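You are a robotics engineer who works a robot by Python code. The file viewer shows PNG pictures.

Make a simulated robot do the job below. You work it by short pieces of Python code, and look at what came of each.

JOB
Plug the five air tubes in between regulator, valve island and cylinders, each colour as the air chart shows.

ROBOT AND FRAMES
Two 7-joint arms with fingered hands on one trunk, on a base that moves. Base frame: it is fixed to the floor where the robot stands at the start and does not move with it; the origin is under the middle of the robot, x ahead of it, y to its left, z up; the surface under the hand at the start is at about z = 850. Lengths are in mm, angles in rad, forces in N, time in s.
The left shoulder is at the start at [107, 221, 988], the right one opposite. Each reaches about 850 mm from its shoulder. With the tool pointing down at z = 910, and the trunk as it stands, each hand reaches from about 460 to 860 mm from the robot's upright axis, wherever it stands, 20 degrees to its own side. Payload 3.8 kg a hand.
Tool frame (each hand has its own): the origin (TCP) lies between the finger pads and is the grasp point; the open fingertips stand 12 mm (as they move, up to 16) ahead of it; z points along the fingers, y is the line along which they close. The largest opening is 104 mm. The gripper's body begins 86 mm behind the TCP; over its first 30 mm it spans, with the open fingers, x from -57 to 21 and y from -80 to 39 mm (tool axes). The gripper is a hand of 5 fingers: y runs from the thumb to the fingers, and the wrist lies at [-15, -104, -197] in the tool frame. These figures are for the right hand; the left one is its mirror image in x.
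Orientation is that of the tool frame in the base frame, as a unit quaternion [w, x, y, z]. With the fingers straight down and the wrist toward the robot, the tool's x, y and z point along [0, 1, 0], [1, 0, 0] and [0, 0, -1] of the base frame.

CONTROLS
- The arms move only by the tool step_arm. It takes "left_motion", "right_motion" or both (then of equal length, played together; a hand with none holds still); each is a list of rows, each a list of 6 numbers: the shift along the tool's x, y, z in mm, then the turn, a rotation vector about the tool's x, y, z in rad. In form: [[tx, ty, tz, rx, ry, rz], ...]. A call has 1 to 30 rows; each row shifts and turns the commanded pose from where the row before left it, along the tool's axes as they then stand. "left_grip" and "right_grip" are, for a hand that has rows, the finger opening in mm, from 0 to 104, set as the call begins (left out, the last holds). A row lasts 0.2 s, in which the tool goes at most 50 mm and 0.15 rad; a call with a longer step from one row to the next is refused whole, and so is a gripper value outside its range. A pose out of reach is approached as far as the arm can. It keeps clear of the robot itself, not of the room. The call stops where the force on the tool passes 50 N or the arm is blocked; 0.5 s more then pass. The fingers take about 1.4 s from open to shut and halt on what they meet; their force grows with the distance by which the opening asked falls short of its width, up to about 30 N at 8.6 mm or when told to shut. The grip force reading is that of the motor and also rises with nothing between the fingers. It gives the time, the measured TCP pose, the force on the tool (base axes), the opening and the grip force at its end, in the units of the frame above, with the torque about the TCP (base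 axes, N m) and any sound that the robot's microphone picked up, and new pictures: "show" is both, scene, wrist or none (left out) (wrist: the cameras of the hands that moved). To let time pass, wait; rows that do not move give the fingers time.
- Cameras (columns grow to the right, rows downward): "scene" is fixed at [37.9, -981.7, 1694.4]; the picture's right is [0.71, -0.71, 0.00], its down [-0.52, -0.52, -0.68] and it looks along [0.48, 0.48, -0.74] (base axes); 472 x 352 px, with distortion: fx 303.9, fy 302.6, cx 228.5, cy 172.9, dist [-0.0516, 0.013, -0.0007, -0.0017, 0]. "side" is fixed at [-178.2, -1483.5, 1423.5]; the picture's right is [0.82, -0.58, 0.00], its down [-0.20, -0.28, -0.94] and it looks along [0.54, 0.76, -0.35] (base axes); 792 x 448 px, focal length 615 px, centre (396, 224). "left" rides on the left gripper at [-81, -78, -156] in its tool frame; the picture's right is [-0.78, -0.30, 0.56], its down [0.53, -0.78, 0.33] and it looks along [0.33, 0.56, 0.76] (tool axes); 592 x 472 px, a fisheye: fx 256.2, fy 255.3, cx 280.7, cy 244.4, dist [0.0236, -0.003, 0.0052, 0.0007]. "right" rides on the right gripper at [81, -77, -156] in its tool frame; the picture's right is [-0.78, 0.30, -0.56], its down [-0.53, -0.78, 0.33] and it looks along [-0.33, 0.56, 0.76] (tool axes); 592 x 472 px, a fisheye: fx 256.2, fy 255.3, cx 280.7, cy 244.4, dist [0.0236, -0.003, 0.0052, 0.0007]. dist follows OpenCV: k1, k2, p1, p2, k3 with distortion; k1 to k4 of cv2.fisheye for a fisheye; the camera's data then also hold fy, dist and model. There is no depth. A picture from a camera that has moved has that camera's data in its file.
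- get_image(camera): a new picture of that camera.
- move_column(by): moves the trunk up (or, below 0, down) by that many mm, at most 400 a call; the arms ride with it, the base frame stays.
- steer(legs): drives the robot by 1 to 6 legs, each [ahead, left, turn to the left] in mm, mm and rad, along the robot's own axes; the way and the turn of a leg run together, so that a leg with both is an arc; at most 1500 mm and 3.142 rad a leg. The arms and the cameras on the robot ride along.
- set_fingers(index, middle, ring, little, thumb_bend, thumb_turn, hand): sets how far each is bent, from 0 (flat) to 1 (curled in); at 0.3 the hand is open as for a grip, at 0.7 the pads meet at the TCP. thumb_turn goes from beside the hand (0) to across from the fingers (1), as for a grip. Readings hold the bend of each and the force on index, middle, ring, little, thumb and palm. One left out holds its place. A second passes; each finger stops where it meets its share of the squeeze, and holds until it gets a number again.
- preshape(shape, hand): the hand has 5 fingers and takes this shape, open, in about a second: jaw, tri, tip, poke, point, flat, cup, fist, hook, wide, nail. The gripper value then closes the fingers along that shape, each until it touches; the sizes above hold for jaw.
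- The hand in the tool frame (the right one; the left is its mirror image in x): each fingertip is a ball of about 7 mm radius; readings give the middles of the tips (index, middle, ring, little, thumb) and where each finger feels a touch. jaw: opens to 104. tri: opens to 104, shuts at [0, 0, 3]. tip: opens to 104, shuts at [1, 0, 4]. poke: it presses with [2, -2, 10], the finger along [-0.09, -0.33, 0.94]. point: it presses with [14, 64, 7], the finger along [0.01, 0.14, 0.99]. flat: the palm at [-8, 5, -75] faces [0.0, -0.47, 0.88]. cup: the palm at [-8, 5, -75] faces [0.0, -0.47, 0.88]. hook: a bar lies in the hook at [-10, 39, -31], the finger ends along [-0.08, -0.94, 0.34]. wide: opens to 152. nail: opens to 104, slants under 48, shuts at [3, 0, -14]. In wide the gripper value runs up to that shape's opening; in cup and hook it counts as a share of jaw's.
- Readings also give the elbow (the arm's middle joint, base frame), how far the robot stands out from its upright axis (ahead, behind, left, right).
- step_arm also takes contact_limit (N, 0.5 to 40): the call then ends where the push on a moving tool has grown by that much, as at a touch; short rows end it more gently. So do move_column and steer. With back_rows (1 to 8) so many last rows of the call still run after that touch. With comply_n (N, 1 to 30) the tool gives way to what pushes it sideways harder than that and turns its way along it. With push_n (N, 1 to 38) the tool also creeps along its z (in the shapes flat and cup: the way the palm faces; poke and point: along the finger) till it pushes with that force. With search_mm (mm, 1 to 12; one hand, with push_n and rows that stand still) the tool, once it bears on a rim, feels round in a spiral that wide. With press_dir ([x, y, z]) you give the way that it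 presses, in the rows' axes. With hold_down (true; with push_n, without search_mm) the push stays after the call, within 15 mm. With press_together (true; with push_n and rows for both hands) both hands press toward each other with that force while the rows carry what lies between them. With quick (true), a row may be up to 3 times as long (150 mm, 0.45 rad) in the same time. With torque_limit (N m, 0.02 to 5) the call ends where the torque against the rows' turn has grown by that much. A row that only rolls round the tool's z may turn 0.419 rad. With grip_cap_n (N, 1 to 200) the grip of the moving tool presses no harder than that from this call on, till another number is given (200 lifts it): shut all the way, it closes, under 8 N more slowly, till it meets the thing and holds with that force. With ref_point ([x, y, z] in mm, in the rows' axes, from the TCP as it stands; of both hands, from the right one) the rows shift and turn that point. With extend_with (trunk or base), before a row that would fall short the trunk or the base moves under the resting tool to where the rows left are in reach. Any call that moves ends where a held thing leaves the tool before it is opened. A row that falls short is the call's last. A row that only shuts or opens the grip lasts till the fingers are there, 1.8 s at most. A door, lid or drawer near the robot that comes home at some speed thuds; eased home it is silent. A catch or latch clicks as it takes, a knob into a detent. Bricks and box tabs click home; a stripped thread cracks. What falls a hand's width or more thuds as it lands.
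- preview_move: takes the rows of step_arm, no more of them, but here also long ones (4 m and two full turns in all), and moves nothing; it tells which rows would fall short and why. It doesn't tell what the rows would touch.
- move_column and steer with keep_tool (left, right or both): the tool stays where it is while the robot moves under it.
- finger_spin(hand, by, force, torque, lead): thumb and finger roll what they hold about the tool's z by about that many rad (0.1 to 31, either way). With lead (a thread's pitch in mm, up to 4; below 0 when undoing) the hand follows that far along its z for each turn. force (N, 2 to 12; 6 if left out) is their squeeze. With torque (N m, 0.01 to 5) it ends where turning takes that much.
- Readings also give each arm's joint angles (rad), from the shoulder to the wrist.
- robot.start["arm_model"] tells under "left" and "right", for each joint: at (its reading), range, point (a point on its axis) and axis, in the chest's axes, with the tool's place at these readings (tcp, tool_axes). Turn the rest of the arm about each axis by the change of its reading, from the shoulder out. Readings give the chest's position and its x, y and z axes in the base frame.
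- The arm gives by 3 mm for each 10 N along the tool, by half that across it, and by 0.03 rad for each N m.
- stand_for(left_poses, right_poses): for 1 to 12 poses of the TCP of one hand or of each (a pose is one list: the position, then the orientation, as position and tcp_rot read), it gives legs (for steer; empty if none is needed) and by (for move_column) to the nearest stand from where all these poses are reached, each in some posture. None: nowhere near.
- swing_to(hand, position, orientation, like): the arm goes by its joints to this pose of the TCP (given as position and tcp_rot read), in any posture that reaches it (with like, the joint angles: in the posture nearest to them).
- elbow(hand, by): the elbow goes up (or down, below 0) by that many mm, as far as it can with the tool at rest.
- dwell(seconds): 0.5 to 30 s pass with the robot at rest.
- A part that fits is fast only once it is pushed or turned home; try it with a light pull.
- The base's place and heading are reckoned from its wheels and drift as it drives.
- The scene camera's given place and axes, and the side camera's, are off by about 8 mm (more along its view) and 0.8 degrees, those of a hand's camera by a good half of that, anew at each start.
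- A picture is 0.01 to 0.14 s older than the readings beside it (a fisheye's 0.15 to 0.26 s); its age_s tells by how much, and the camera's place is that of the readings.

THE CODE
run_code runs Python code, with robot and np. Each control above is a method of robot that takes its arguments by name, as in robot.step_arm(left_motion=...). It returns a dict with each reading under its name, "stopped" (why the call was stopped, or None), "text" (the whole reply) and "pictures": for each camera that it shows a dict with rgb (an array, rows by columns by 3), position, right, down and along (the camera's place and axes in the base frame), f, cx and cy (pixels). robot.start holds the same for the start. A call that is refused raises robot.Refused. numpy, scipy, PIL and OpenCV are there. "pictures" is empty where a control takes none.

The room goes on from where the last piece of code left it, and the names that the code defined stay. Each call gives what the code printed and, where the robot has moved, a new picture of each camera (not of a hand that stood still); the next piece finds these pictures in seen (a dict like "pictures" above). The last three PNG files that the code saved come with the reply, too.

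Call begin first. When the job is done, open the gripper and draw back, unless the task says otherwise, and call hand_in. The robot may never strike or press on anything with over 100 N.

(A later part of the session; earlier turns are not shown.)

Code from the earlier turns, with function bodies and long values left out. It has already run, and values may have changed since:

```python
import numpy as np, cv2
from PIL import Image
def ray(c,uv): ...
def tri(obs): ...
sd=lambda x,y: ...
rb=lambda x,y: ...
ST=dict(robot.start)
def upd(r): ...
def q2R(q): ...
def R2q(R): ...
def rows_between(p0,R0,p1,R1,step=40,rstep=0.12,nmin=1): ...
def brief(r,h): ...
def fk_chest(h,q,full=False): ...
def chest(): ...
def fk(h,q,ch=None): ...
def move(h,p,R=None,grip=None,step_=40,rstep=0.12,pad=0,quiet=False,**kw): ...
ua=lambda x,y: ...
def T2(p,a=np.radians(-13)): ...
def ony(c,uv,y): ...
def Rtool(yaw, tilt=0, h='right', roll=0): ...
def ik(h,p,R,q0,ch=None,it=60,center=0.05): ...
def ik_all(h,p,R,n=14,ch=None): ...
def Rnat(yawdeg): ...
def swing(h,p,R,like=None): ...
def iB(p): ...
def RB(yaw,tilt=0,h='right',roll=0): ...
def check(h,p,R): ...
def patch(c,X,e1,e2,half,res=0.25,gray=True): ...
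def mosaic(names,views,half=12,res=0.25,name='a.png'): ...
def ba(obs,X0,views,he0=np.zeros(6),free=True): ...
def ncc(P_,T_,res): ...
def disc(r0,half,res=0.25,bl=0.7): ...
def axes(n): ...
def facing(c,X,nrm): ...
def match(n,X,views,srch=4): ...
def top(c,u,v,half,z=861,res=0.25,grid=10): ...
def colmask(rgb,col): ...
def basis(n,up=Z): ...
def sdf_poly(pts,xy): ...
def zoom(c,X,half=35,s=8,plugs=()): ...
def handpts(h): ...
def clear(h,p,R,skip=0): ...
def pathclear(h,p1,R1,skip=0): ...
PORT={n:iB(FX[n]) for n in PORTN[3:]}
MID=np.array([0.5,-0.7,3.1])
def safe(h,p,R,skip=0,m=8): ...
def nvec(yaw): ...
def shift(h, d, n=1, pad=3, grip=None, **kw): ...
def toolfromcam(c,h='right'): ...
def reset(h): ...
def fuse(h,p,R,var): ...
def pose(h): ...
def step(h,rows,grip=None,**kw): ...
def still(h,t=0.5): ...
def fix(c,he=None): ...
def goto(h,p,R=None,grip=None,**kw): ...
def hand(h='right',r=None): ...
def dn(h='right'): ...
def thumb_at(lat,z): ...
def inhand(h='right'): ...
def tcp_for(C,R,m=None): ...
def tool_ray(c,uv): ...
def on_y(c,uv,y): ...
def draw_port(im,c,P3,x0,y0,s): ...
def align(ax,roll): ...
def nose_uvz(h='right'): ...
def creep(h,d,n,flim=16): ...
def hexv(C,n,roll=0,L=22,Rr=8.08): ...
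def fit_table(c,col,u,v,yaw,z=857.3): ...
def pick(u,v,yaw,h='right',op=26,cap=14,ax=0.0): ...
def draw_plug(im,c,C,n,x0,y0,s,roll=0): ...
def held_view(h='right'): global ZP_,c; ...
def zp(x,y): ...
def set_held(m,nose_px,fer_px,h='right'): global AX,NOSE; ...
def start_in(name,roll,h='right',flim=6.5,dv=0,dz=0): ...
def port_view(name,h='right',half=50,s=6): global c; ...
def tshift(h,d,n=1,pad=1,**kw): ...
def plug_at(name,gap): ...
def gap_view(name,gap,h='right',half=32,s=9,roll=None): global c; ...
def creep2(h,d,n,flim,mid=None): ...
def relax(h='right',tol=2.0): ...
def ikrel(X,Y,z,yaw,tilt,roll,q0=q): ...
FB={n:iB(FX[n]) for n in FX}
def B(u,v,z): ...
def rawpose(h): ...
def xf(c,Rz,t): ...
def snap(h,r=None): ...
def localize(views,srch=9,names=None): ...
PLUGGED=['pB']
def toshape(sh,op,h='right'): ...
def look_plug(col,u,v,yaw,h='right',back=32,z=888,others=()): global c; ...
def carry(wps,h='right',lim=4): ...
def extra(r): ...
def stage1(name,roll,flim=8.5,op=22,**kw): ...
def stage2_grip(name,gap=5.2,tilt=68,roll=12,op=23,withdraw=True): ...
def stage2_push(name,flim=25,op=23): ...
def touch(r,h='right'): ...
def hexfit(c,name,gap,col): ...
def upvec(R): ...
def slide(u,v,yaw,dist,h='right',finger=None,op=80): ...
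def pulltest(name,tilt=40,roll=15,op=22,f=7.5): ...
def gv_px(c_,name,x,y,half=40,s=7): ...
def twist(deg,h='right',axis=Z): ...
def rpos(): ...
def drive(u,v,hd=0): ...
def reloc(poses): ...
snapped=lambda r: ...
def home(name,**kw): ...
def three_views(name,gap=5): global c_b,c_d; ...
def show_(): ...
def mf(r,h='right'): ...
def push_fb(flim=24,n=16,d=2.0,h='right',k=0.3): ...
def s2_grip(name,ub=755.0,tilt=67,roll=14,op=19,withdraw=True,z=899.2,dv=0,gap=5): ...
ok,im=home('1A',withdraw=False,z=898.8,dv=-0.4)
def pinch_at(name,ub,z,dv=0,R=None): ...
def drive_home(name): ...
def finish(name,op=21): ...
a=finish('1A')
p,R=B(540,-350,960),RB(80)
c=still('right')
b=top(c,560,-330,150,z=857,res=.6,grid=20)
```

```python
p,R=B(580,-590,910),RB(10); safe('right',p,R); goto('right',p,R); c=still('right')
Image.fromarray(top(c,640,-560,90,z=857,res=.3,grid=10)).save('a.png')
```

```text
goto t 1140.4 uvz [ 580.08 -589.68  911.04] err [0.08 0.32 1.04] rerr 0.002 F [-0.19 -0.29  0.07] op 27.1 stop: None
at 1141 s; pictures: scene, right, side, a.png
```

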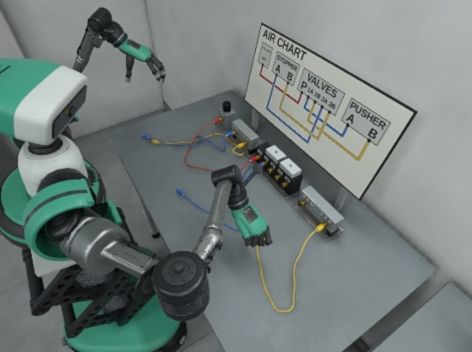

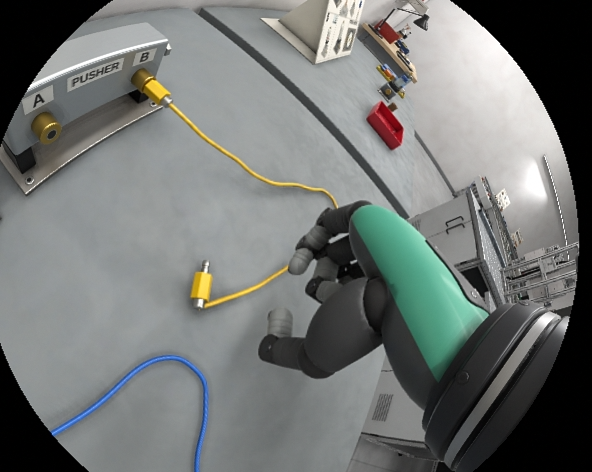

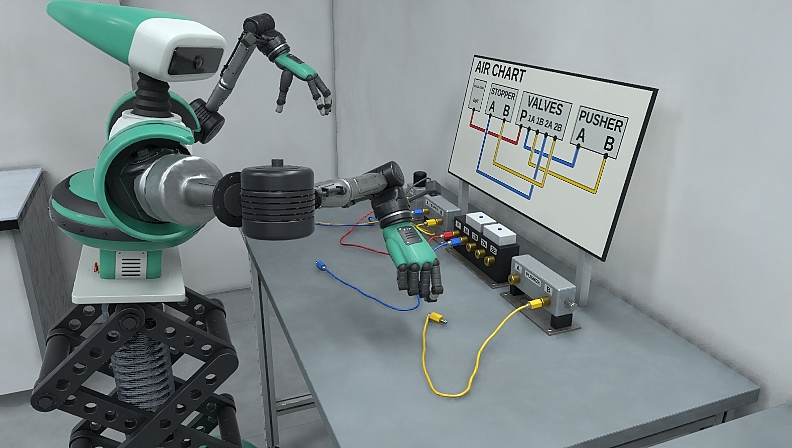

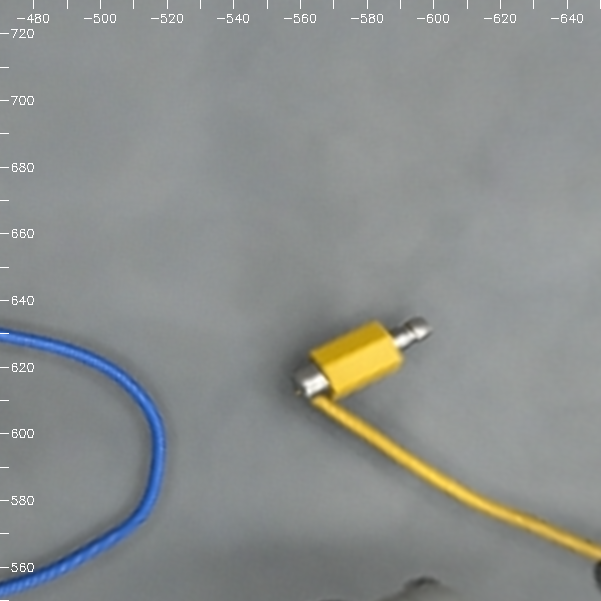

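```python
def sweep(path,yaw,fi=0,op=80,h='right'):
    R=RB(yaw,0,h); tipp=np.array([0.1,op/2+7,3.8]) if fi==0 else np.array([-0.2,-op/2-7.5,2.3])
    at=lambda uv,z: B(uv[0],uv[1],z)-R@tipp
    safe(h,at(path[0],890),R); goto(h,at(path[0],890),R,grip=op); r=step(h,[[0]*6]*4); t=np.array(r[h+'_fingertips']); tipp=t[fi].copy(); tipp[2]=max(t[0][2],t[4][2])
    r=goto(h,at(path[0],861),R,contact_limit=3,step_=6)
    for w in path[1:]:
        if r['stopped']: break
        r=goto(h,at(w,861),R,contact_limit=5,step_=4)
    goto(h,pose(h)[0]+[0,0,28],R); step(h,[[0]*6]*6,grip=27)
sweep([(610,-598),(630,-590),(642,-579),(649,-566),(651,-556)],-15)
p,R=B(595,-570,895),RB(5); safe('right',p,R); goto('right',p,R); c=still('right')
Image.fromarray(top(c,640,-550,90,z=857,res=.3,grid=10)).save('a.png')
```

```text
goto t 1142.6 uvz [ 621.83 -552.58  893.7 ] err [-0.24 -0.   -0.1 ] rerr 0.001 F [-0.08  0.16  0.05] op 80.2 stop: None
goto t 1145.1 uvz [ 622.36 -552.43  866.26] err [-0.29  0.3   0.06] rerr 0.002 F [-0.02 -0.14 -0.33] op 80.2 stop: None
goto t 1146.9 uvz [ 642.23 -544.51  865.8 ] err [-0.42  0.22 -0.4 ] rerr 0.001 F [-0.04  0.33  0.27] op 80.2 stop: None
goto t 1148.5 uvz [ 654.73 -533.72  866.02] err [ 0.08  0.01 -0.18] rerr 0.001 F [0.1  0.64 0.65] op 80.2 stop: None
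goto t 1149.9 uvz [ 661.69 -520.45  865.98] err [ 0.05  0.28 -0.22] rerr 0.001 F [-0.19  0.62 -0.07] op 80.2 stop: None
goto t 1151.1 uvz [ 663.59 -510.45  866.1 ] err [-0.06  0.28 -0.1 ] rerr 0.001 F [-0.22 -0.07  0.12] op 80.2 stop: None
goto t 1152.0 uvz [ 663.65 -510.68  893.96] err [ 0.06 -0.23 -0.15] rerr 0.001 F [-0.12 -0.01 -0.16] op 80.2 stop: None
goto t 1155.9 uvz [ 594.92 -570.35  894.45] err [-0.08 -0.35 -0.55] rerr 0.002 F [ 0.11 -0.16  0.26] op 27.0 stop: None
at 1156 s; pictures: scene, right, side, a.png
```

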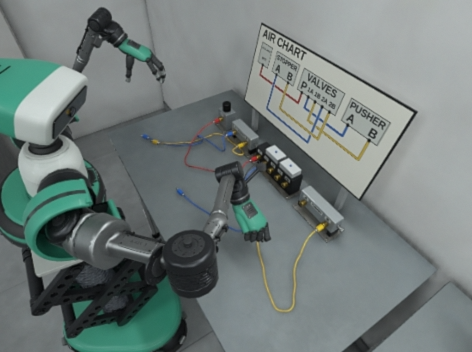

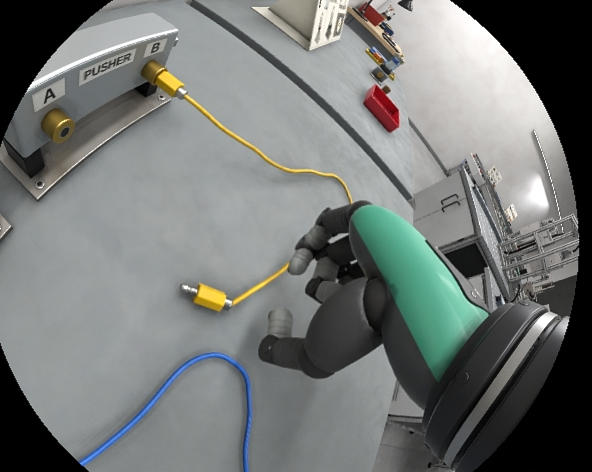

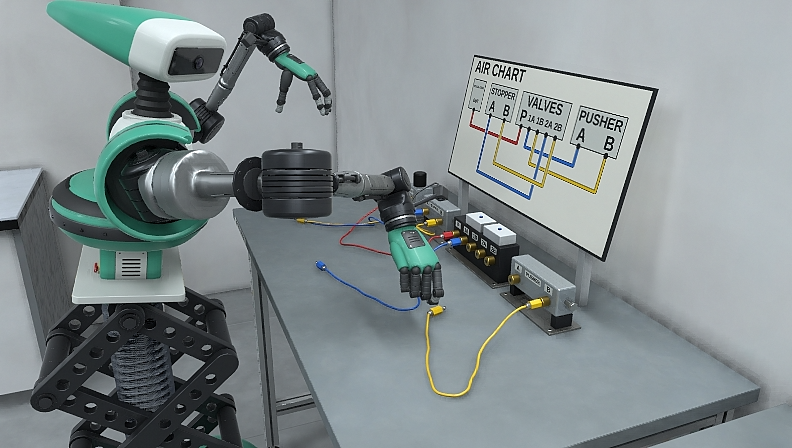

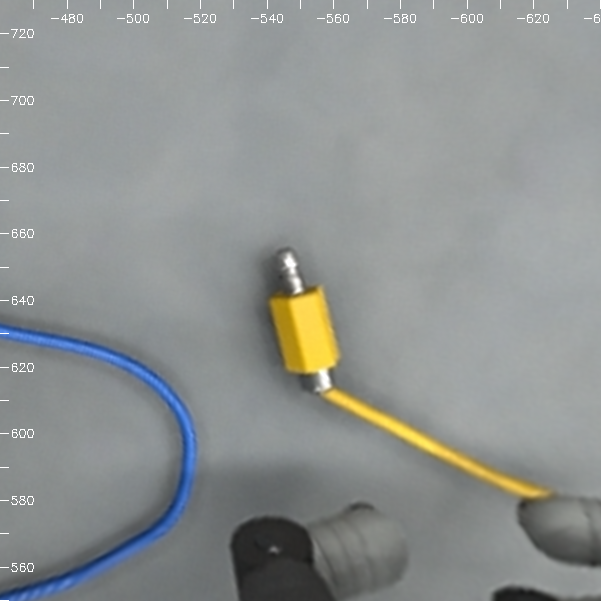

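```python
sweep([(642,-500),(592,-485)],13)
fs,im=look_plug('y',631,-551,13)
r=pick(*fs[0],op=25)
for n in('1A','1B','2A','2B'): PORT[n][1]=FB[n][1]-0.7
if not r['stopped'] and ST['right_opening']<14:
    ok=carry([(640,-530,905,15),(660,-440,915,15,20),(700,-390,905,0,35),(735,PORT['1B'][1],900.5,0,35)])
im2,m=held_view(); Image.fromarray(np.hstack([im[:576],im2])).save('a.png')
```

```text
goto t 1157.8 uvz [ 631.57 -454.23  894.47] err [ 0.24 -0.    0.67] rerr 0.002 F [-0.13  0.34  0.38] op 78.0 stop: None
goto t 1160.8 uvz [ 631.25 -454.18  864.51] err [ 0.17  0.31 -0.19] rerr 0.002 F [-0.2   0.08  0.05] op 78.1 stop: None
goto t 1164.2 uvz [ 580.7  -439.66  864.49] err [-0.38 -0.18 -0.21] rerr 0.003 F [-0.06 -0.16 -0.41] op 78.1 stop: None
goto t 1165.1 uvz [ 580.09 -439.8   892.46] err [-0.61 -0.14 -0.02] rerr 0.002 F [-0.49  0.01  0.37] op 78.1 stop: None
goto t 1169.1 uvz [ 599.76 -558.22  888.58] err [-0.06 -0.02  0.58] rerr 0.002 F [-0.12 -0.89 -0.19] op 27.3 stop: None
plug [ 632.92 -550.68   14.  ]
[2.059, 0.986, -2.112, 1.986, -1.984, 1.703, -0.826] [178.4, -753.6, 1182.7]
goto t 1170.8 uvz [ 630.3 -550.7  864. ] err [0.1  0.66 0.  ] rerr 0.002 F [ 0.49  0.06 -0.1 ] op 24.0 stop: None
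goto t 1173.2 uvz [ 632.25 -552.63  844.3 ] err [ 2.04 -1.27  4.3 ] rerr 0.005 F [0.29 0.07 0.5 ] op 24.7 stop: stopped in row 10 (right hand): the force on the tool changed by as much as was asked; the commanded pose now lies on the row's line, as far along as the tool got
op 11.3 gf 5.1 ff [6.2, 0.0, 0.0, 0.2, 5.9, 0.0] tips [2.3, 12.1, -14.2] [-8.7, -2.6, -56.7] [2.7, -14.7, -14.9] F [ 0.08 -0.38  3.21]
    right_touch: [[3.8, 8.8, -12.8], -, -, -, [2.6, -9.0, -12.6]]
    stops so far: 1
op 7.8 gf 14.3 ff [12.5, 0.0, 0.1, 0.0, 12.5, 0.1] tips [3.4, 10.6, -13.9] [-9.0, -1.7, -58.2] [1.2, -12.8, -15.1] F [0.25 0.23 0.15]
    right_touch: [[3.1, 6.4, -14.4], -, -, -, [2.2, -8.9, -12.9]]
    stops so far: 1
goto t 1181.5 uvz [ 637.5  -530.56  890.85] err [ 0.21  0.17 -0.15] rerr 0.003 F [-0.39  0.05  0.04] op 7.8 stop: None
goto t 1186.1 uvz [ 656.32 -436.13  901.44] err [ 0.26 -0.03 -0.41] rerr 0.001 F [-0.36  0.11 -0.09] op 7.8 stop: None
goto t 1189.4 uvz [ 697.25 -381.5   893.77] err [0.05 0.47 0.24] rerr 0.001 F [ 0.19 -0.16  0.1 ] op 7.8 stop: None
goto t 1191.4 uvz [ 732.59 -378.52  889.11] err [ 0.39 -0.18  0.08] rerr 0.001 F [-0.12 -0.69 -0.18] op 7.8 stop: None
op 7.8 gf 14.2 ff [11.9, 0.0, 0.0, 0.1, 11.8, 0.0] tips [4.2, 10.3, -13.7] [-9.0, -1.7, -58.2] [2.6, -13.5, -15.1] F [-0.12 -0.69 -0.18]
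    right_touch: [[2.7, 6.4, -15.2], -, -, -, [3.0, -9.3, -12.4]]
    stops so far: 1
[1.799, 0.517, -1.773, 1.201, -1.475, 1.461, -0.909] [295.1, -668.3, 1148.4]
tips mid [  3.4  -1.6 -14.4] dx 1.6
at 1192 s; pictures: scene, right, side, a.png
```

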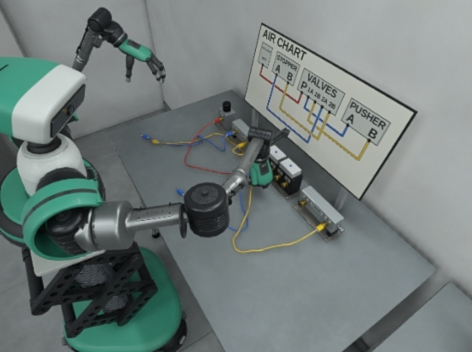

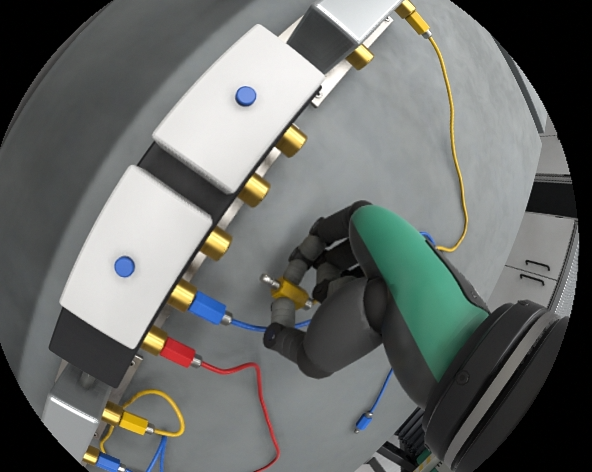

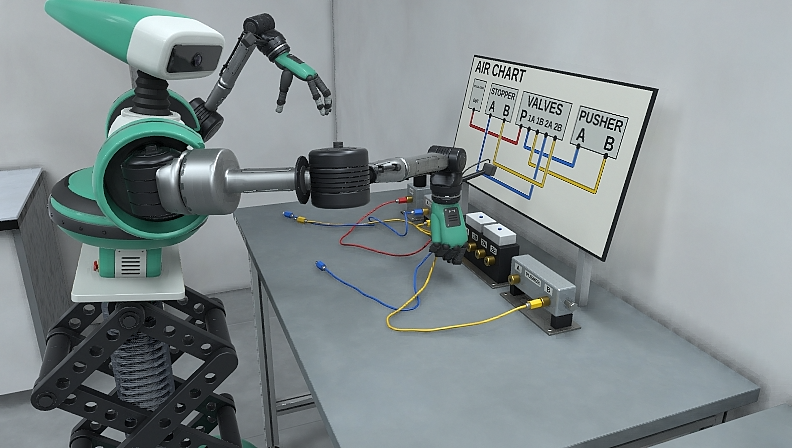

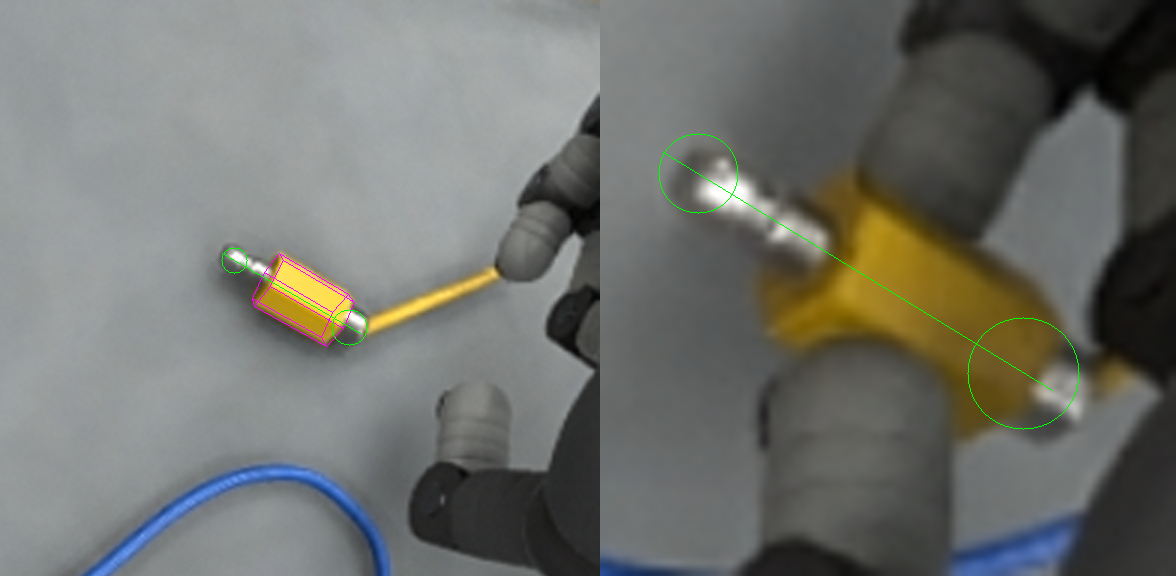

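```python
def push_fb(flim=24,n=16,d=2.0,h='right',k=0.3):
    Fm=np.zeros(3)
    for i in range(n):
        lv=np.clip(k*Fm[1],-.4,.4) if abs(Fm[1])>1.2 else 0
        r=shift(h,(d,lv,-0.05*d),pad=3); Fm=mf(r); p,R=rawpose(h); t=np.array(r[h+'_fingertips']); w=np.linalg.norm(t[0]-t[4])
        print(iB(p+R@(t[0]+t[4])/2),'F',Fm,'w %.1f'%w,'dx %.1f'%(t[0][0]-t[4][0]),r[h+'_finger forces'][0],r[h+'_finger forces'][4],extra(r))
        if not extra(r) and (np.linalg.norm(Fm[1:])>3.8 or w<15.5): r['stopped']='riding up'; print('RIDING UP'); break
        if r['stopped'] or np.linalg.norm(Fm)>flim or extra(r): break
    return r
def s2_pose(name,ub=754.3,tilt=67,roll=14,op=19,withdraw=True,z=899.2,dv=0,gap=5):
    Pt=PORT[name]
    if withdraw:
        r=tshift('right',(-3,0,-28),n=3,contact_limit=4)
        if r['stopped']: print(r['stopped']); return False,gap_view(name,gap,half=50,s=5)
        shift('right',(-30,0,25),n=2,pad=0)
        R=RB(0,45,roll=15); p=B(715,Pt[1],970); safe('right',p,R); goto('right',p,R)
    toshape('tip',op)
    R=RB(0,tilt,roll=roll); C=B(ub,Pt[1]+dv,z); p=C-R@(MID+[0.4,-0.6,0.5]); up=upvec(R)
    safe('right',p+up*28,R,skip=3); goto('right',p+up*28,R); still('right'); goto('right',p+up*22,R); still('right'); print(ST['right_joint angles'],ST['right_elbow'])
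    r=goto('right',p,R,step_=4,contact_limit=3.5); b=gap_view(name,gap,half=50,s=5)
    if r['stopped']: hand('right',r); return False,b
    return True,b
def home(name,**kw):
    ok,im=s2_pose(name,**kw)
    if not ok: print('POSE NOT OK'); return False,im
    r=step('right',[[0]*6]*10,grip=0,grip_cap_n=10); hand('right',r); t=np.array(r['right_fingertips']); w=np.linalg.norm(t[0]-t[4]); print('w',w)
    im=np.hstack([im,gap_view(name,5,half=50,s=5)])
    if w<17 or min(r['right_finger forces'][0],r['right_finger forces'][4])<3: print('GRIP NOT OK'); return False,im
    r=drive_home(name)
    if not snapped(r): print('NO SNAP'); return False,np.hstack([im,gap_view(name,None,half=50,s=5)])
    return True,np.hstack([im[:,500:],finish(name)])
set_held(m,(112,186),(450,392))
ok,im=stage1('1B',35,op=20)
if ok: ok,im=home('1B')
Image.fromarray(im).save('a.png')
```

```text
nose [ 22.56  -1.6  -13.85] [ 22.72  -1.78 -14.19] fer [-15.38  -1.6  -13.87] ax [ 1.   -0.    0.01]
goto t 1192.8 uvz [ 751.75 -379.85  887.74] err [-0.2  -0.32 -0.07] rerr 0.001 F [ 0.81  0.01 -0.26] op 7.8 stop: None
goto t 1194.1 uvz [ 757.36 -379.84  887.63] err [-0.1  -0.31 -0.18] rerr 0.001 F [ 0.5   0.33 -0.4 ] op 7.8 stop: None
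nose [ 780.02 -386.66  900.05]
[ 785.86 -387.82  899.17] F [0.17 0.14 0.02] T [-0.01 -0.02  0.  ] op 7.8 [4.2, 10.3, -13.7] [2.6, -13.5, -15.1] []
[ 787.17 -387.31  900.07] F [-1.08 -0.48 -0.56] T [ 0.    0.   -0.01] op 7.8 [4.2, 10.3, -13.7] [2.6, -13.5, -15.1] []
[ 786.81 -387.13  900.55] F [-2.27 -0.71 -0.68] T [ 0.   -0.02 -0.04] op 7.8 [4.2, 10.3, -13.7] [2.6, -13.5, -15.1] []
[ 788.19 -386.91  901.15] F [-3.3  -0.75 -0.53] T [ 0.02 -0.04 -0.08] op 7.7 [4.2, 10.3, -13.7] [2.6, -13.5, -15.1] []
[ 789.23 -386.05  900.35] F [-5.09 -1.49 -1.24] T [ 0.06 -0.05 -0.04] op 7.7 [4.2, 10.3, -13.7] [1.6, -14.9, -14.9] []
[ 791.14 -386.99  901.78] F [-3.46 -1.15 -0.48] T [ 0.03 -0.01 -0.11] op 7.7 [4.2, 10.3, -13.7] [3.0, -14.0, -14.9] []
[ 792.37 -386.5   900.18] F [-6.1  -1.42 -0.75] T [ 0.06 -0.08 -0.1 ] op 7.7 [4.2, 10.3, -13.7] [2.4, -13.8, -15.5] []
[ 793.59 -387.23  901.54] F [-7.55 -1.77 -1.06] T [ 0.03 -0.05 -0.12] op 7.5 [3.4, 10.1, -13.3] [1.7, -13.1, -14.5] []
[ 793.46 -386.65  901.44] F [-8.72 -1.7  -1.31] T [ 0.07 -0.09 -0.14] op 7.4 [2.6, 10.6, -13.6] [1.7, -13.1, -14.5] []
[ 792.37 -386.89  900.78] F [-2.97 -0.63 -0.39] T [ 0.03 -0.03 -0.02] op 7.4 [4.0, 10.4, -13.1] [1.7, -13.1, -14.5] []
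goto t 1212.6 uvz [ 714.39 -386.61  969.59] err [-0.61 -0.24 -0.41] rerr 0.002 F [-0.07  0.14 -0.15] op 20.2 stop: None
goto t 1218.0 uvz [ 750.37 -394.97  926.52] err [-0.26 -0.43 -0.09] rerr 0.003 F [0.81 0.2  0.27] op 19.1 stop: None
goto t 1219.2 uvz [ 750.68 -393.09  920.66] err [ 0.04  0.01 -0.13] rerr 0.002 F [ 0.01 -0.05 -0.27] op 19.1 stop: None
[1.874, 0.473, -2.121, 1.784, -2.569, 1.578, 0.531] [299.9, -662.3, 1164.5]
goto t 1221.5 uvz [ 750.87 -388.26  899.44] err [ 0.24 -0.49 -0.01] rerr 0.003 F [ 0.11 -0.25 -0.49] op 19.1 stop: None
op 0.1 gf 9.7 ff [10.6, 0.0, 0.0, 0.1, 9.3, 0.0] tips [3.2, 8.0, 4.6] [-10.1, -2.5, -57.6] [-0.3, -11.7, 3.5] F [-1.39 -0.29 -0.01]
    right_touch: [[1.4, 2.5, 6.0], -, -, -, [0.3, -6.8, 3.0]]
    stops so far: 1
w 20.03871253349376
[ 753.6  -387.93  900.7 ] F [-6.76 -2.65  0.1 ] w 20.1 dx 7.5 16.6 11.2 []
[ 754.62 -387.48  900.39] F [-10.63  -2.97  -0.03] w 20.1 dx 7.5 18.8 11.5 []
[ 755.19 -387.67  900.29] F [-13.84  -3.85   0.44] w 20.1 dx 7.5 20.8 11.5 []
RIDING UP
NO SNAP
at 1229 s; pictures: scene, right, side, a.png
```

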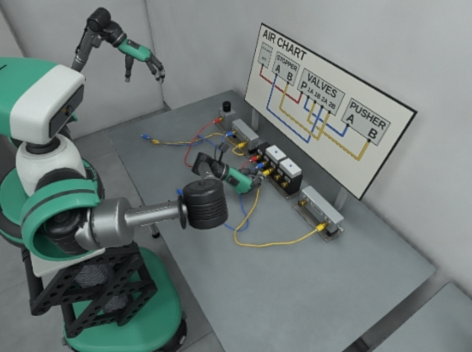

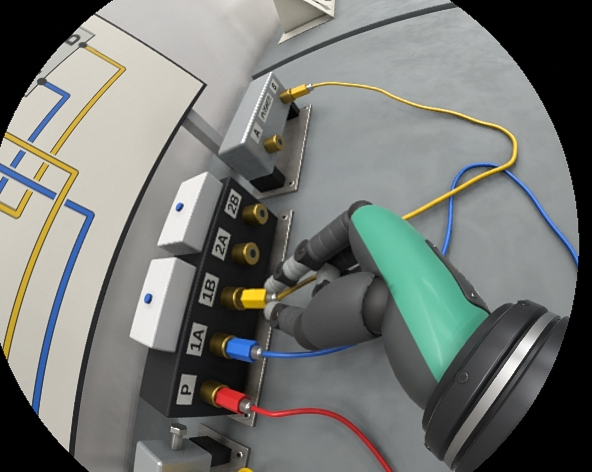

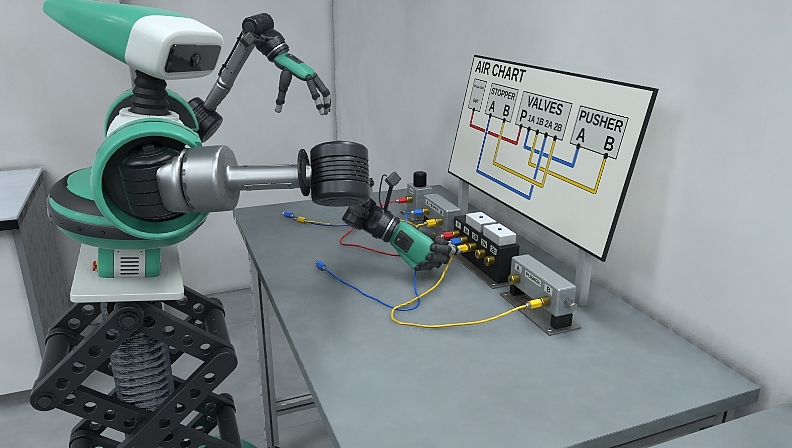

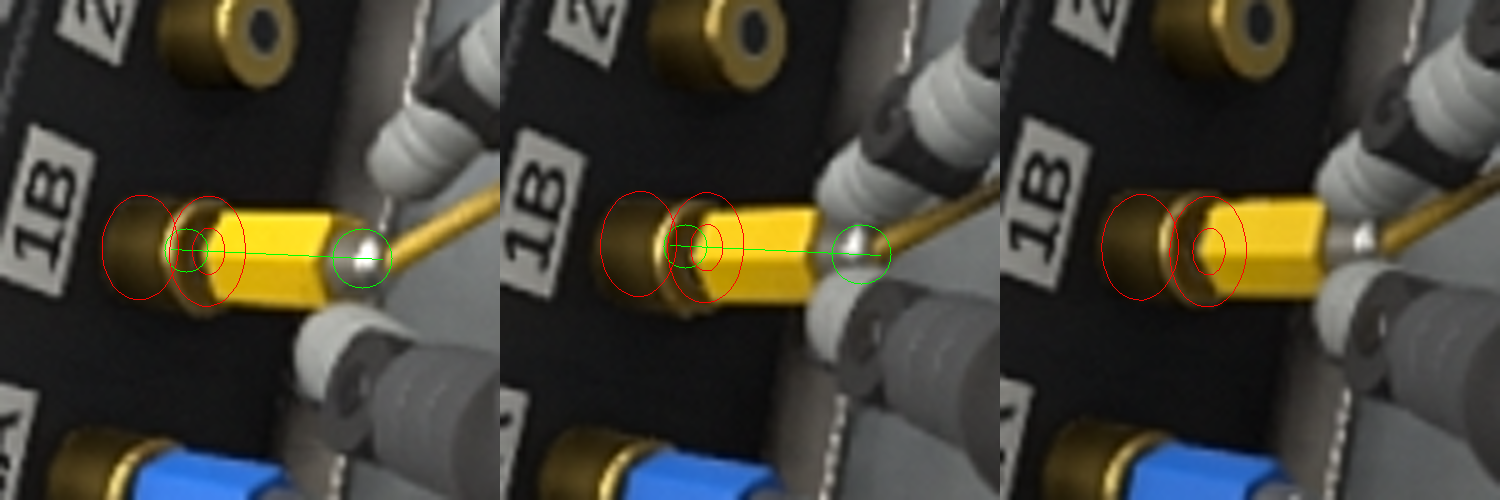

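```python
import inspect
r=robot.dwell(seconds=.5); upd(r); print(r['text'])
```

```text
clock: 1229.3
left_position: [510.3, -104.1, 1150.3]
left_tcp_rot: [0.0, 0.935, 0.354, -0.001]
left_wrist_force: [0.6, 0.4, 0.8]
left_mean force: [0.09, 0.26, -0.16]
left_wrist_torque: [0.0, 0.05, 0.01]
left_opening: 104.1
left_grip_force: 0.1
left_shape: jaw
left_bend: [0.3, 0.3, 0.3, 0.3, 0.3, 0.97]
left_finger forces: [0.0, 0.0, 0.0, 0.1, 0.1, 0.0]
left_fingertips: [[-5.9, 58.1, 2.7], [11.0, 58.5, 4.7], [27.1, 59.6, 0.4], [42.6, 56.4, -18.4], [0.2, -58.6, 1.5]]
left_joint angles: [1.18, 1.166, -0.209, 2.108, 1.682, -1.777, 0.222]
left_elbow: [344.7, 172.7, 1099.7]
right_position: [640.1, -551.1, 899.9]
right_tcp_rot: [-0.035, 0.813, -0.164, 0.557]
right_wrist_force: [-13.9, -0.2, 0.0]
right_mean force: [-14.29, -0.24, 0.56]
right_wrist_torque: [0.03, 0.0, -0.13]
right_opening: 0.0
right_grip_force: 9.8
right_shape: tip
right_bend: [0.68, 1.0, 1.0, 1.0, 0.68, 1.0]
right_finger forces: [20.8, 0.0, 0.0, 0.0, 11.6, 0.0]
right_fingertips: [[6.1, 5.9, 4.7], [-10.1, -2.5, -57.6], [-25.0, -5.1, -65.5], [-36.8, -5.4, -69.7], [-1.4, -12.6, 2.8]]
right_touch: [[5.3, 3.5, 7.6], -, -, -, [0.0, -7.1, 3.1]]
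right_joint angles: [1.824, 0.433, -2.129, 1.726, -2.583, 1.573, 0.553]
right_elbow: [307.8, -651.5, 1148.4]
trunk travel left (down, up): [-216.0, 240.0]
robot x, y, heading: [63.7, -262.2, -0.238]
stands out: [648.0, 379.0, 565.0, 396.0]
chest position: [75.5, -264.7, 1142.0]
chest axes: [[0.9607, -0.2334, -0.1505], [0.2361, 0.9717, 0.0005], [0.1461, -0.036, 0.9886]]
stops so far: 1
at 1229 s; pictures: scene, side
```

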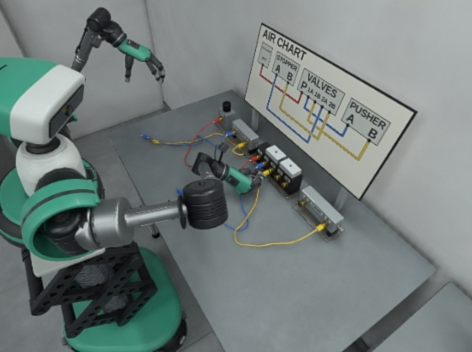

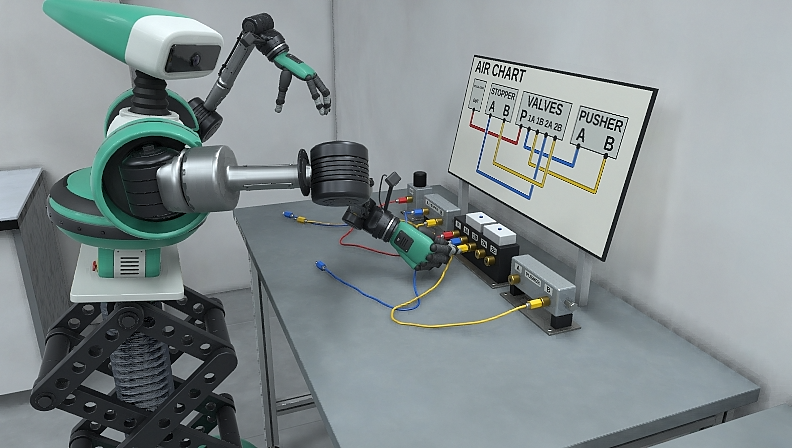

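```python
relax(); r=step('right',[[0]*6]*5,grip=18); reset('right'); hand('right',r)
im=gap_view('1B',5,half=50,s=5)
from PIL import Image
Image.fromarray(im).save('a.png')
```

```text
relax [-4.13 -2.36  0.23]
relax [-0.68 -1.35  1.73]
op 18.2 gf 0.1 ff [0.1, 0.0, 0.0, 0.1, 0.1, 0.1] tips [-0.3, 15.6, 4.4] [-8.5, -3.9, -47.1] [-0.3, -17.4, 2.6] F [-1.   -0.46  0.49]
    stops so far: 1
at 1234 s; pictures: scene, right, side, a.png
```

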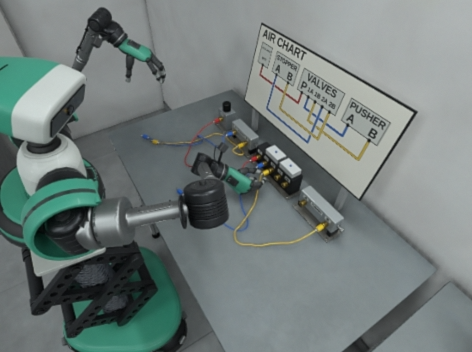

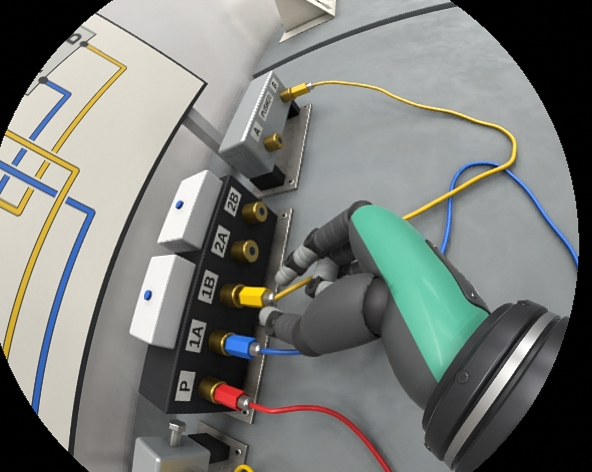

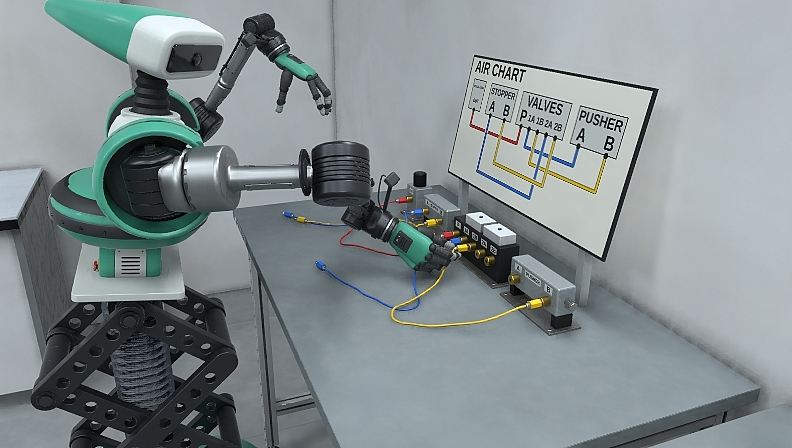

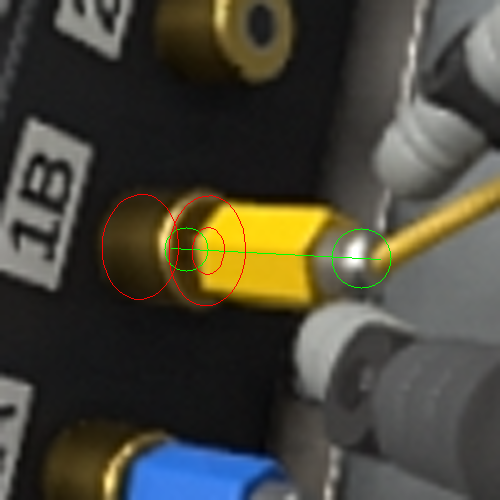

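```python
still('right'); r=pinch_at('1B',754.3,898.6,dv=0.3)
print(r['right_fingertips'],r['right_touch'],iB(r['right_mean force']))
im=gap_view('1B',5,half=50,s=5); Image.fromarray(im).save('a.png')
```

```text
goto t 1235.5 uvz [ 750.28 -387.63  898.85] err [-0.35 -0.16  0.02] rerr 0.001 F [-0.19 -0.4  -0.61] op 17.2 stop: None
op 1.4 gf 9.6 ff [10.0, 0.1, 0.0, 0.0, 10.1, 0.0] tips [1.5, 8.4, 5.5] [-7.6, -3.3, -58.8] [-1.0, -9.1, 3.0] F [-0.76  0.19  0.11]
    right_touch: [[2.5, 5.2, 4.1], -, -, -, [-0.3, -3.2, 3.9]]
    stops so far: 1
w 17.853571071357123
[[1.5, 8.4, 5.5], [-7.6, -3.3, -58.8], [-25.8, -5.7, -64.7], [-37.3, -6.7, -71.8], [-1.0, -9.1, 3.0]] [[2.5, 5.2, 4.1], None, None, None, [-0.3, -3.2, 3.9]] [-0.76  0.19  0.11]
at 1239 s; pictures: scene, right, side, a.png
```

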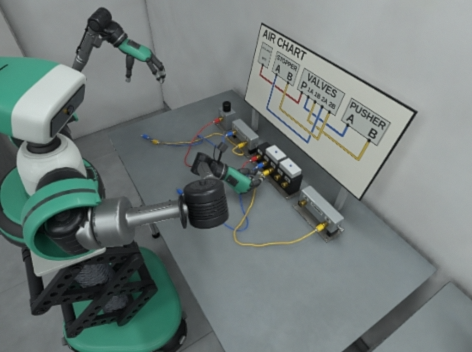

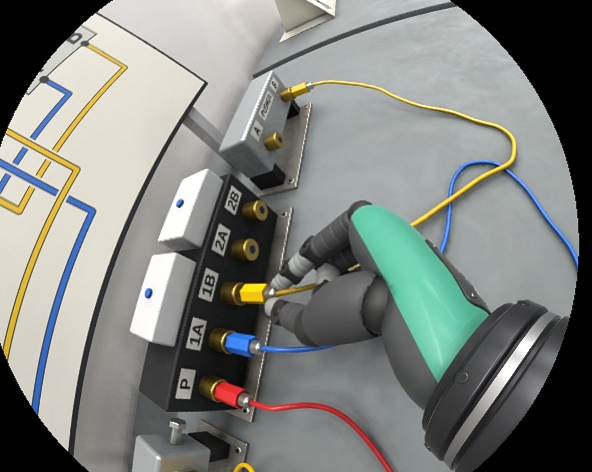

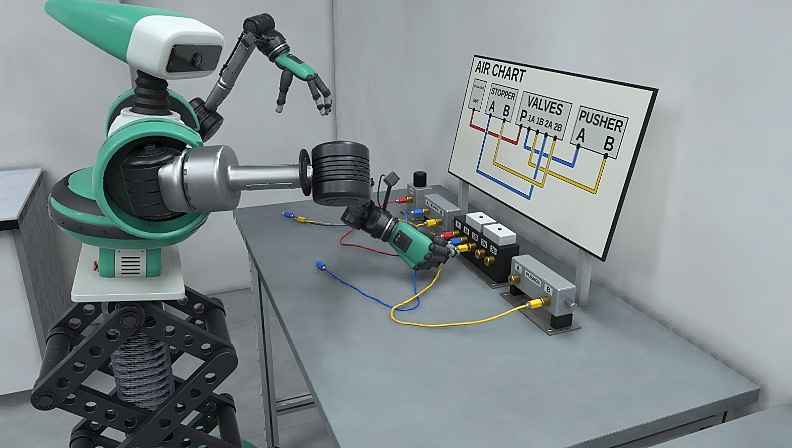

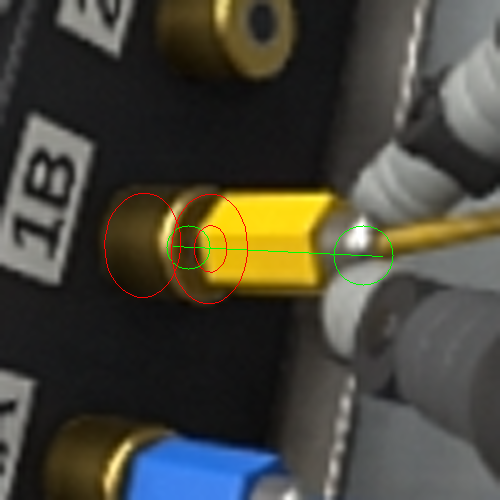

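```python
r=drive_home('1B'); print('snapped',snapped(r),r['stopped'])
im=gap_view('1B',None,half=50,s=5); Image.fromarray(im).save('a.png')
```

```text
[ 755.01 -388.24  897.92] F [-3.62  0.43 -0.19] w 17.9 dx 2.5 10.6 10.4 []
[ 754.8  -387.16  897.73] F [-5.32 -0.27 -0.24] w 18.6 dx 4.9 10.7 9.7 []
[ 755.39 -387.47  894.23] F [-6.12 -0.9  -0.07] w 12.4 dx 5.5 9.5 6.6 []
RIDING UP
snapped False riding up
at 1242 s; pictures: scene, right, side, a.png
```

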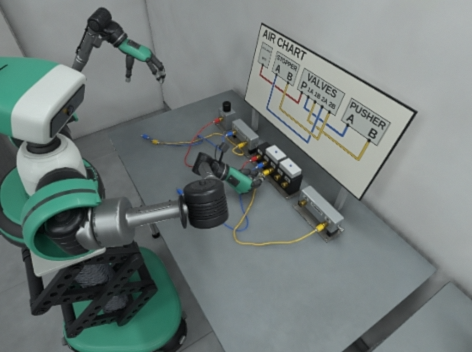

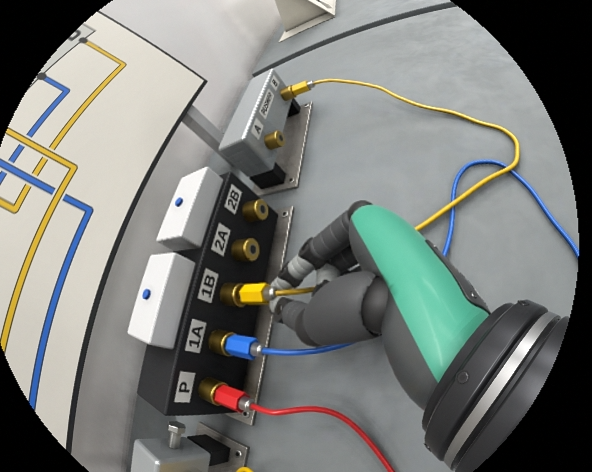

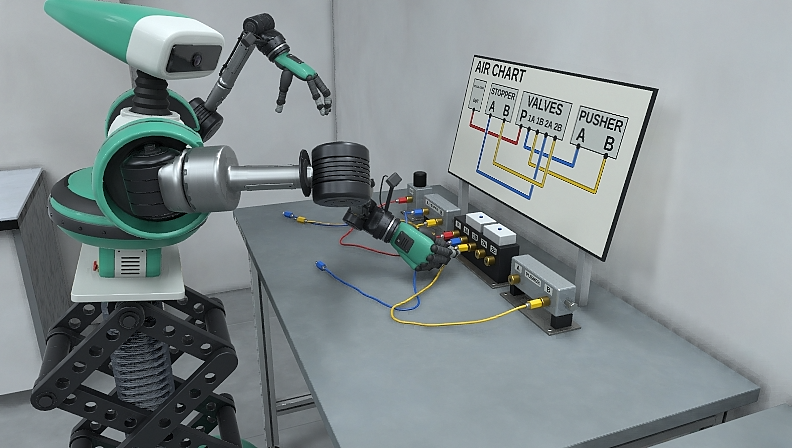

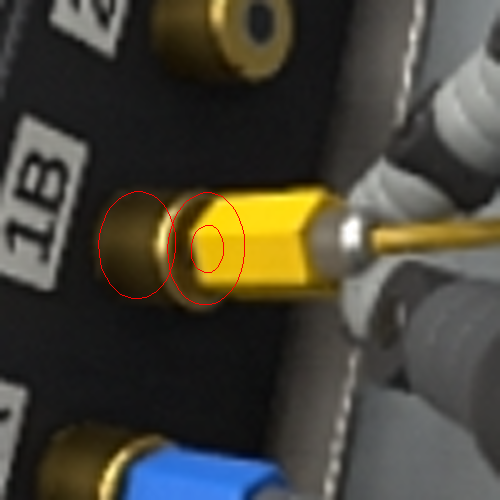

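```python
relax(); r=step('right',[[0]*6]*5,grip=19); reset('right'); hand('right',r); still('right')
r=pinch_at('1B',754.0,899.9,dv=0.0)
p,R=rawpose('right'); t=np.array(r['right_fingertips'])
print('tips',iB(p+R@t[0]),iB(p+R@t[4]),'touch',[iB(p+R@np.array(x)) for x in r['right_touch'] if x is not None],iB(r['right_mean force']))
im=gap_view('1B',5,half=50,s=5); Image.fromarray(im).save('a.png')
```

```text
relax [-2.47 -1.03  0.09]
relax [-2.24  0.11 -0.03]
relax [-1.97 -0.24  0.19]
op 19.6 gf 0.0 ff [0.1, 0.0, 0.0, 0.0, 0.0, 0.1] tips [0.9, 17.9, 4.1] [-8.4, -4.3, -47.4] [0.0, -17.1, 3.5] F [-0.63 -0.02 -1.44]
    stops so far: 1
goto t 1249.4 uvz [ 750.63 -387.86  900.13] err [ 0.3  -0.1  -0.01] rerr 0.000 F [-0.23  0.09  0.05] op 18.9 stop: None
op 6.1 gf 10.2 ff [8.6, 0.1, 0.1, 0.1, 8.5, 0.0] tips [1.7, 9.0, 3.4] [-7.4, -1.8, -59.0] [-0.1, -9.6, 3.1] F [-0.35  0.16 -0.01]
    right_touch: [[1.6, 4.9, 4.3], -, -, -, [0.9, -5.5, 2.7]]
    stops so far: 1
w 18.689301752607026
tips [ 754.86 -396.77  898.06] [ 753.92 -378.35  901.07] touch [array([ 755.66, -392.69,  898.62]), array([ 753.93, -382.59,  901.12])] [-0.35  0.16 -0.01]
at 1253 s; pictures: scene, right, side, a.png
```

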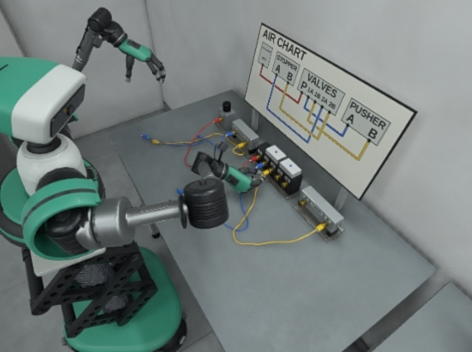

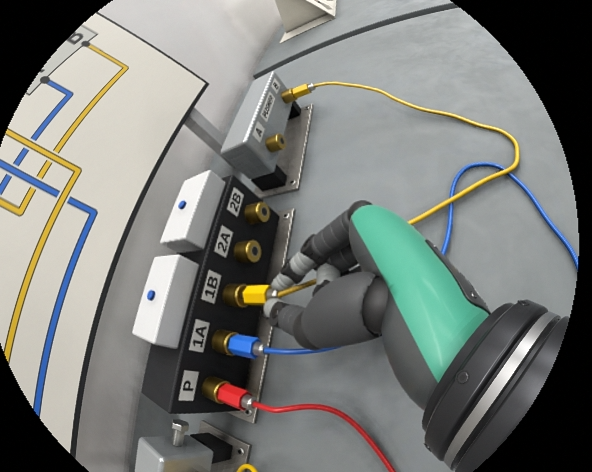

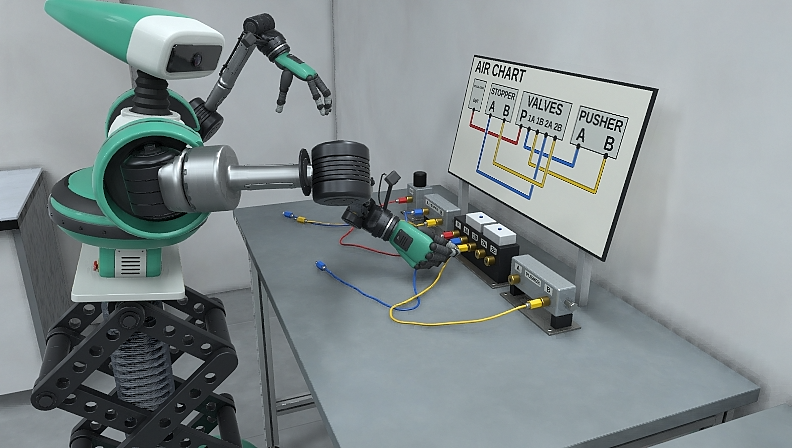

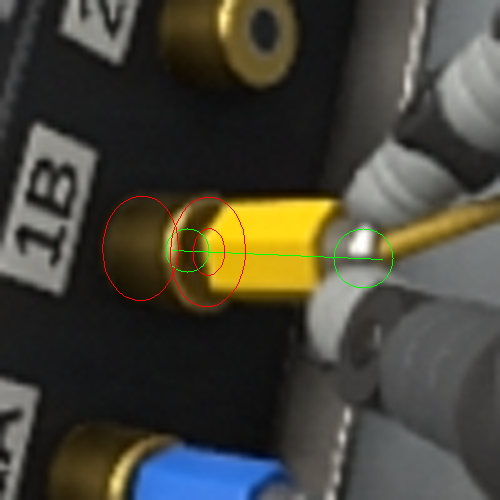

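```python
r=drive_home('1B'); print('snapped',snapped(r),r['stopped'])
p,R=rawpose('right'); t=np.array(r['right_fingertips'])
print('tips',iB(p+R@t[0]),iB(p+R@t[4]),'touch',[iB(p+R@np.array(x)) for x in r['right_touch'] if x is not None],iB(r['right_mean force']))
im=gap_view('1B',None,half=50,s=5); Image.fromarray(im).save('a.png')
```

```text
[ 754.85 -387.42  899.62] F [-3.6  -0.18 -0.18] w 19.5 dx 2.4 10.1 8.8 []
[ 754.78 -387.54  898.51] F [-7.37 -0.43  0.15] w 19.5 dx 2.4 11.8 9.4 []
[ 755.13 -388.18  899.01] F [-9.21 -0.26 -0.06] w 19.5 dx 2.4 12.7 10.0 []
[ 756.81 -387.09  899.49] F [-12.16  -1.53  -0.24] w 19.7 dx 3.7 14.4 9.7 []
[ 759.32 -388.82  899.3 ] F [-12.1   -1.05   0.12] w 19.6 dx 3.9 13.9 9.9 ['heard: snap']
snapped True None
tips [ 760.67 -398.51  898.46] [ 757.96 -379.13  900.14] touch [array([ 761.85, -395.55,  898.58]), array([ 757.86, -384.73,  899.9 ])] [-12.1   -1.05   0.12]
at 1258 s; pictures: scene, right, side, a.png
```

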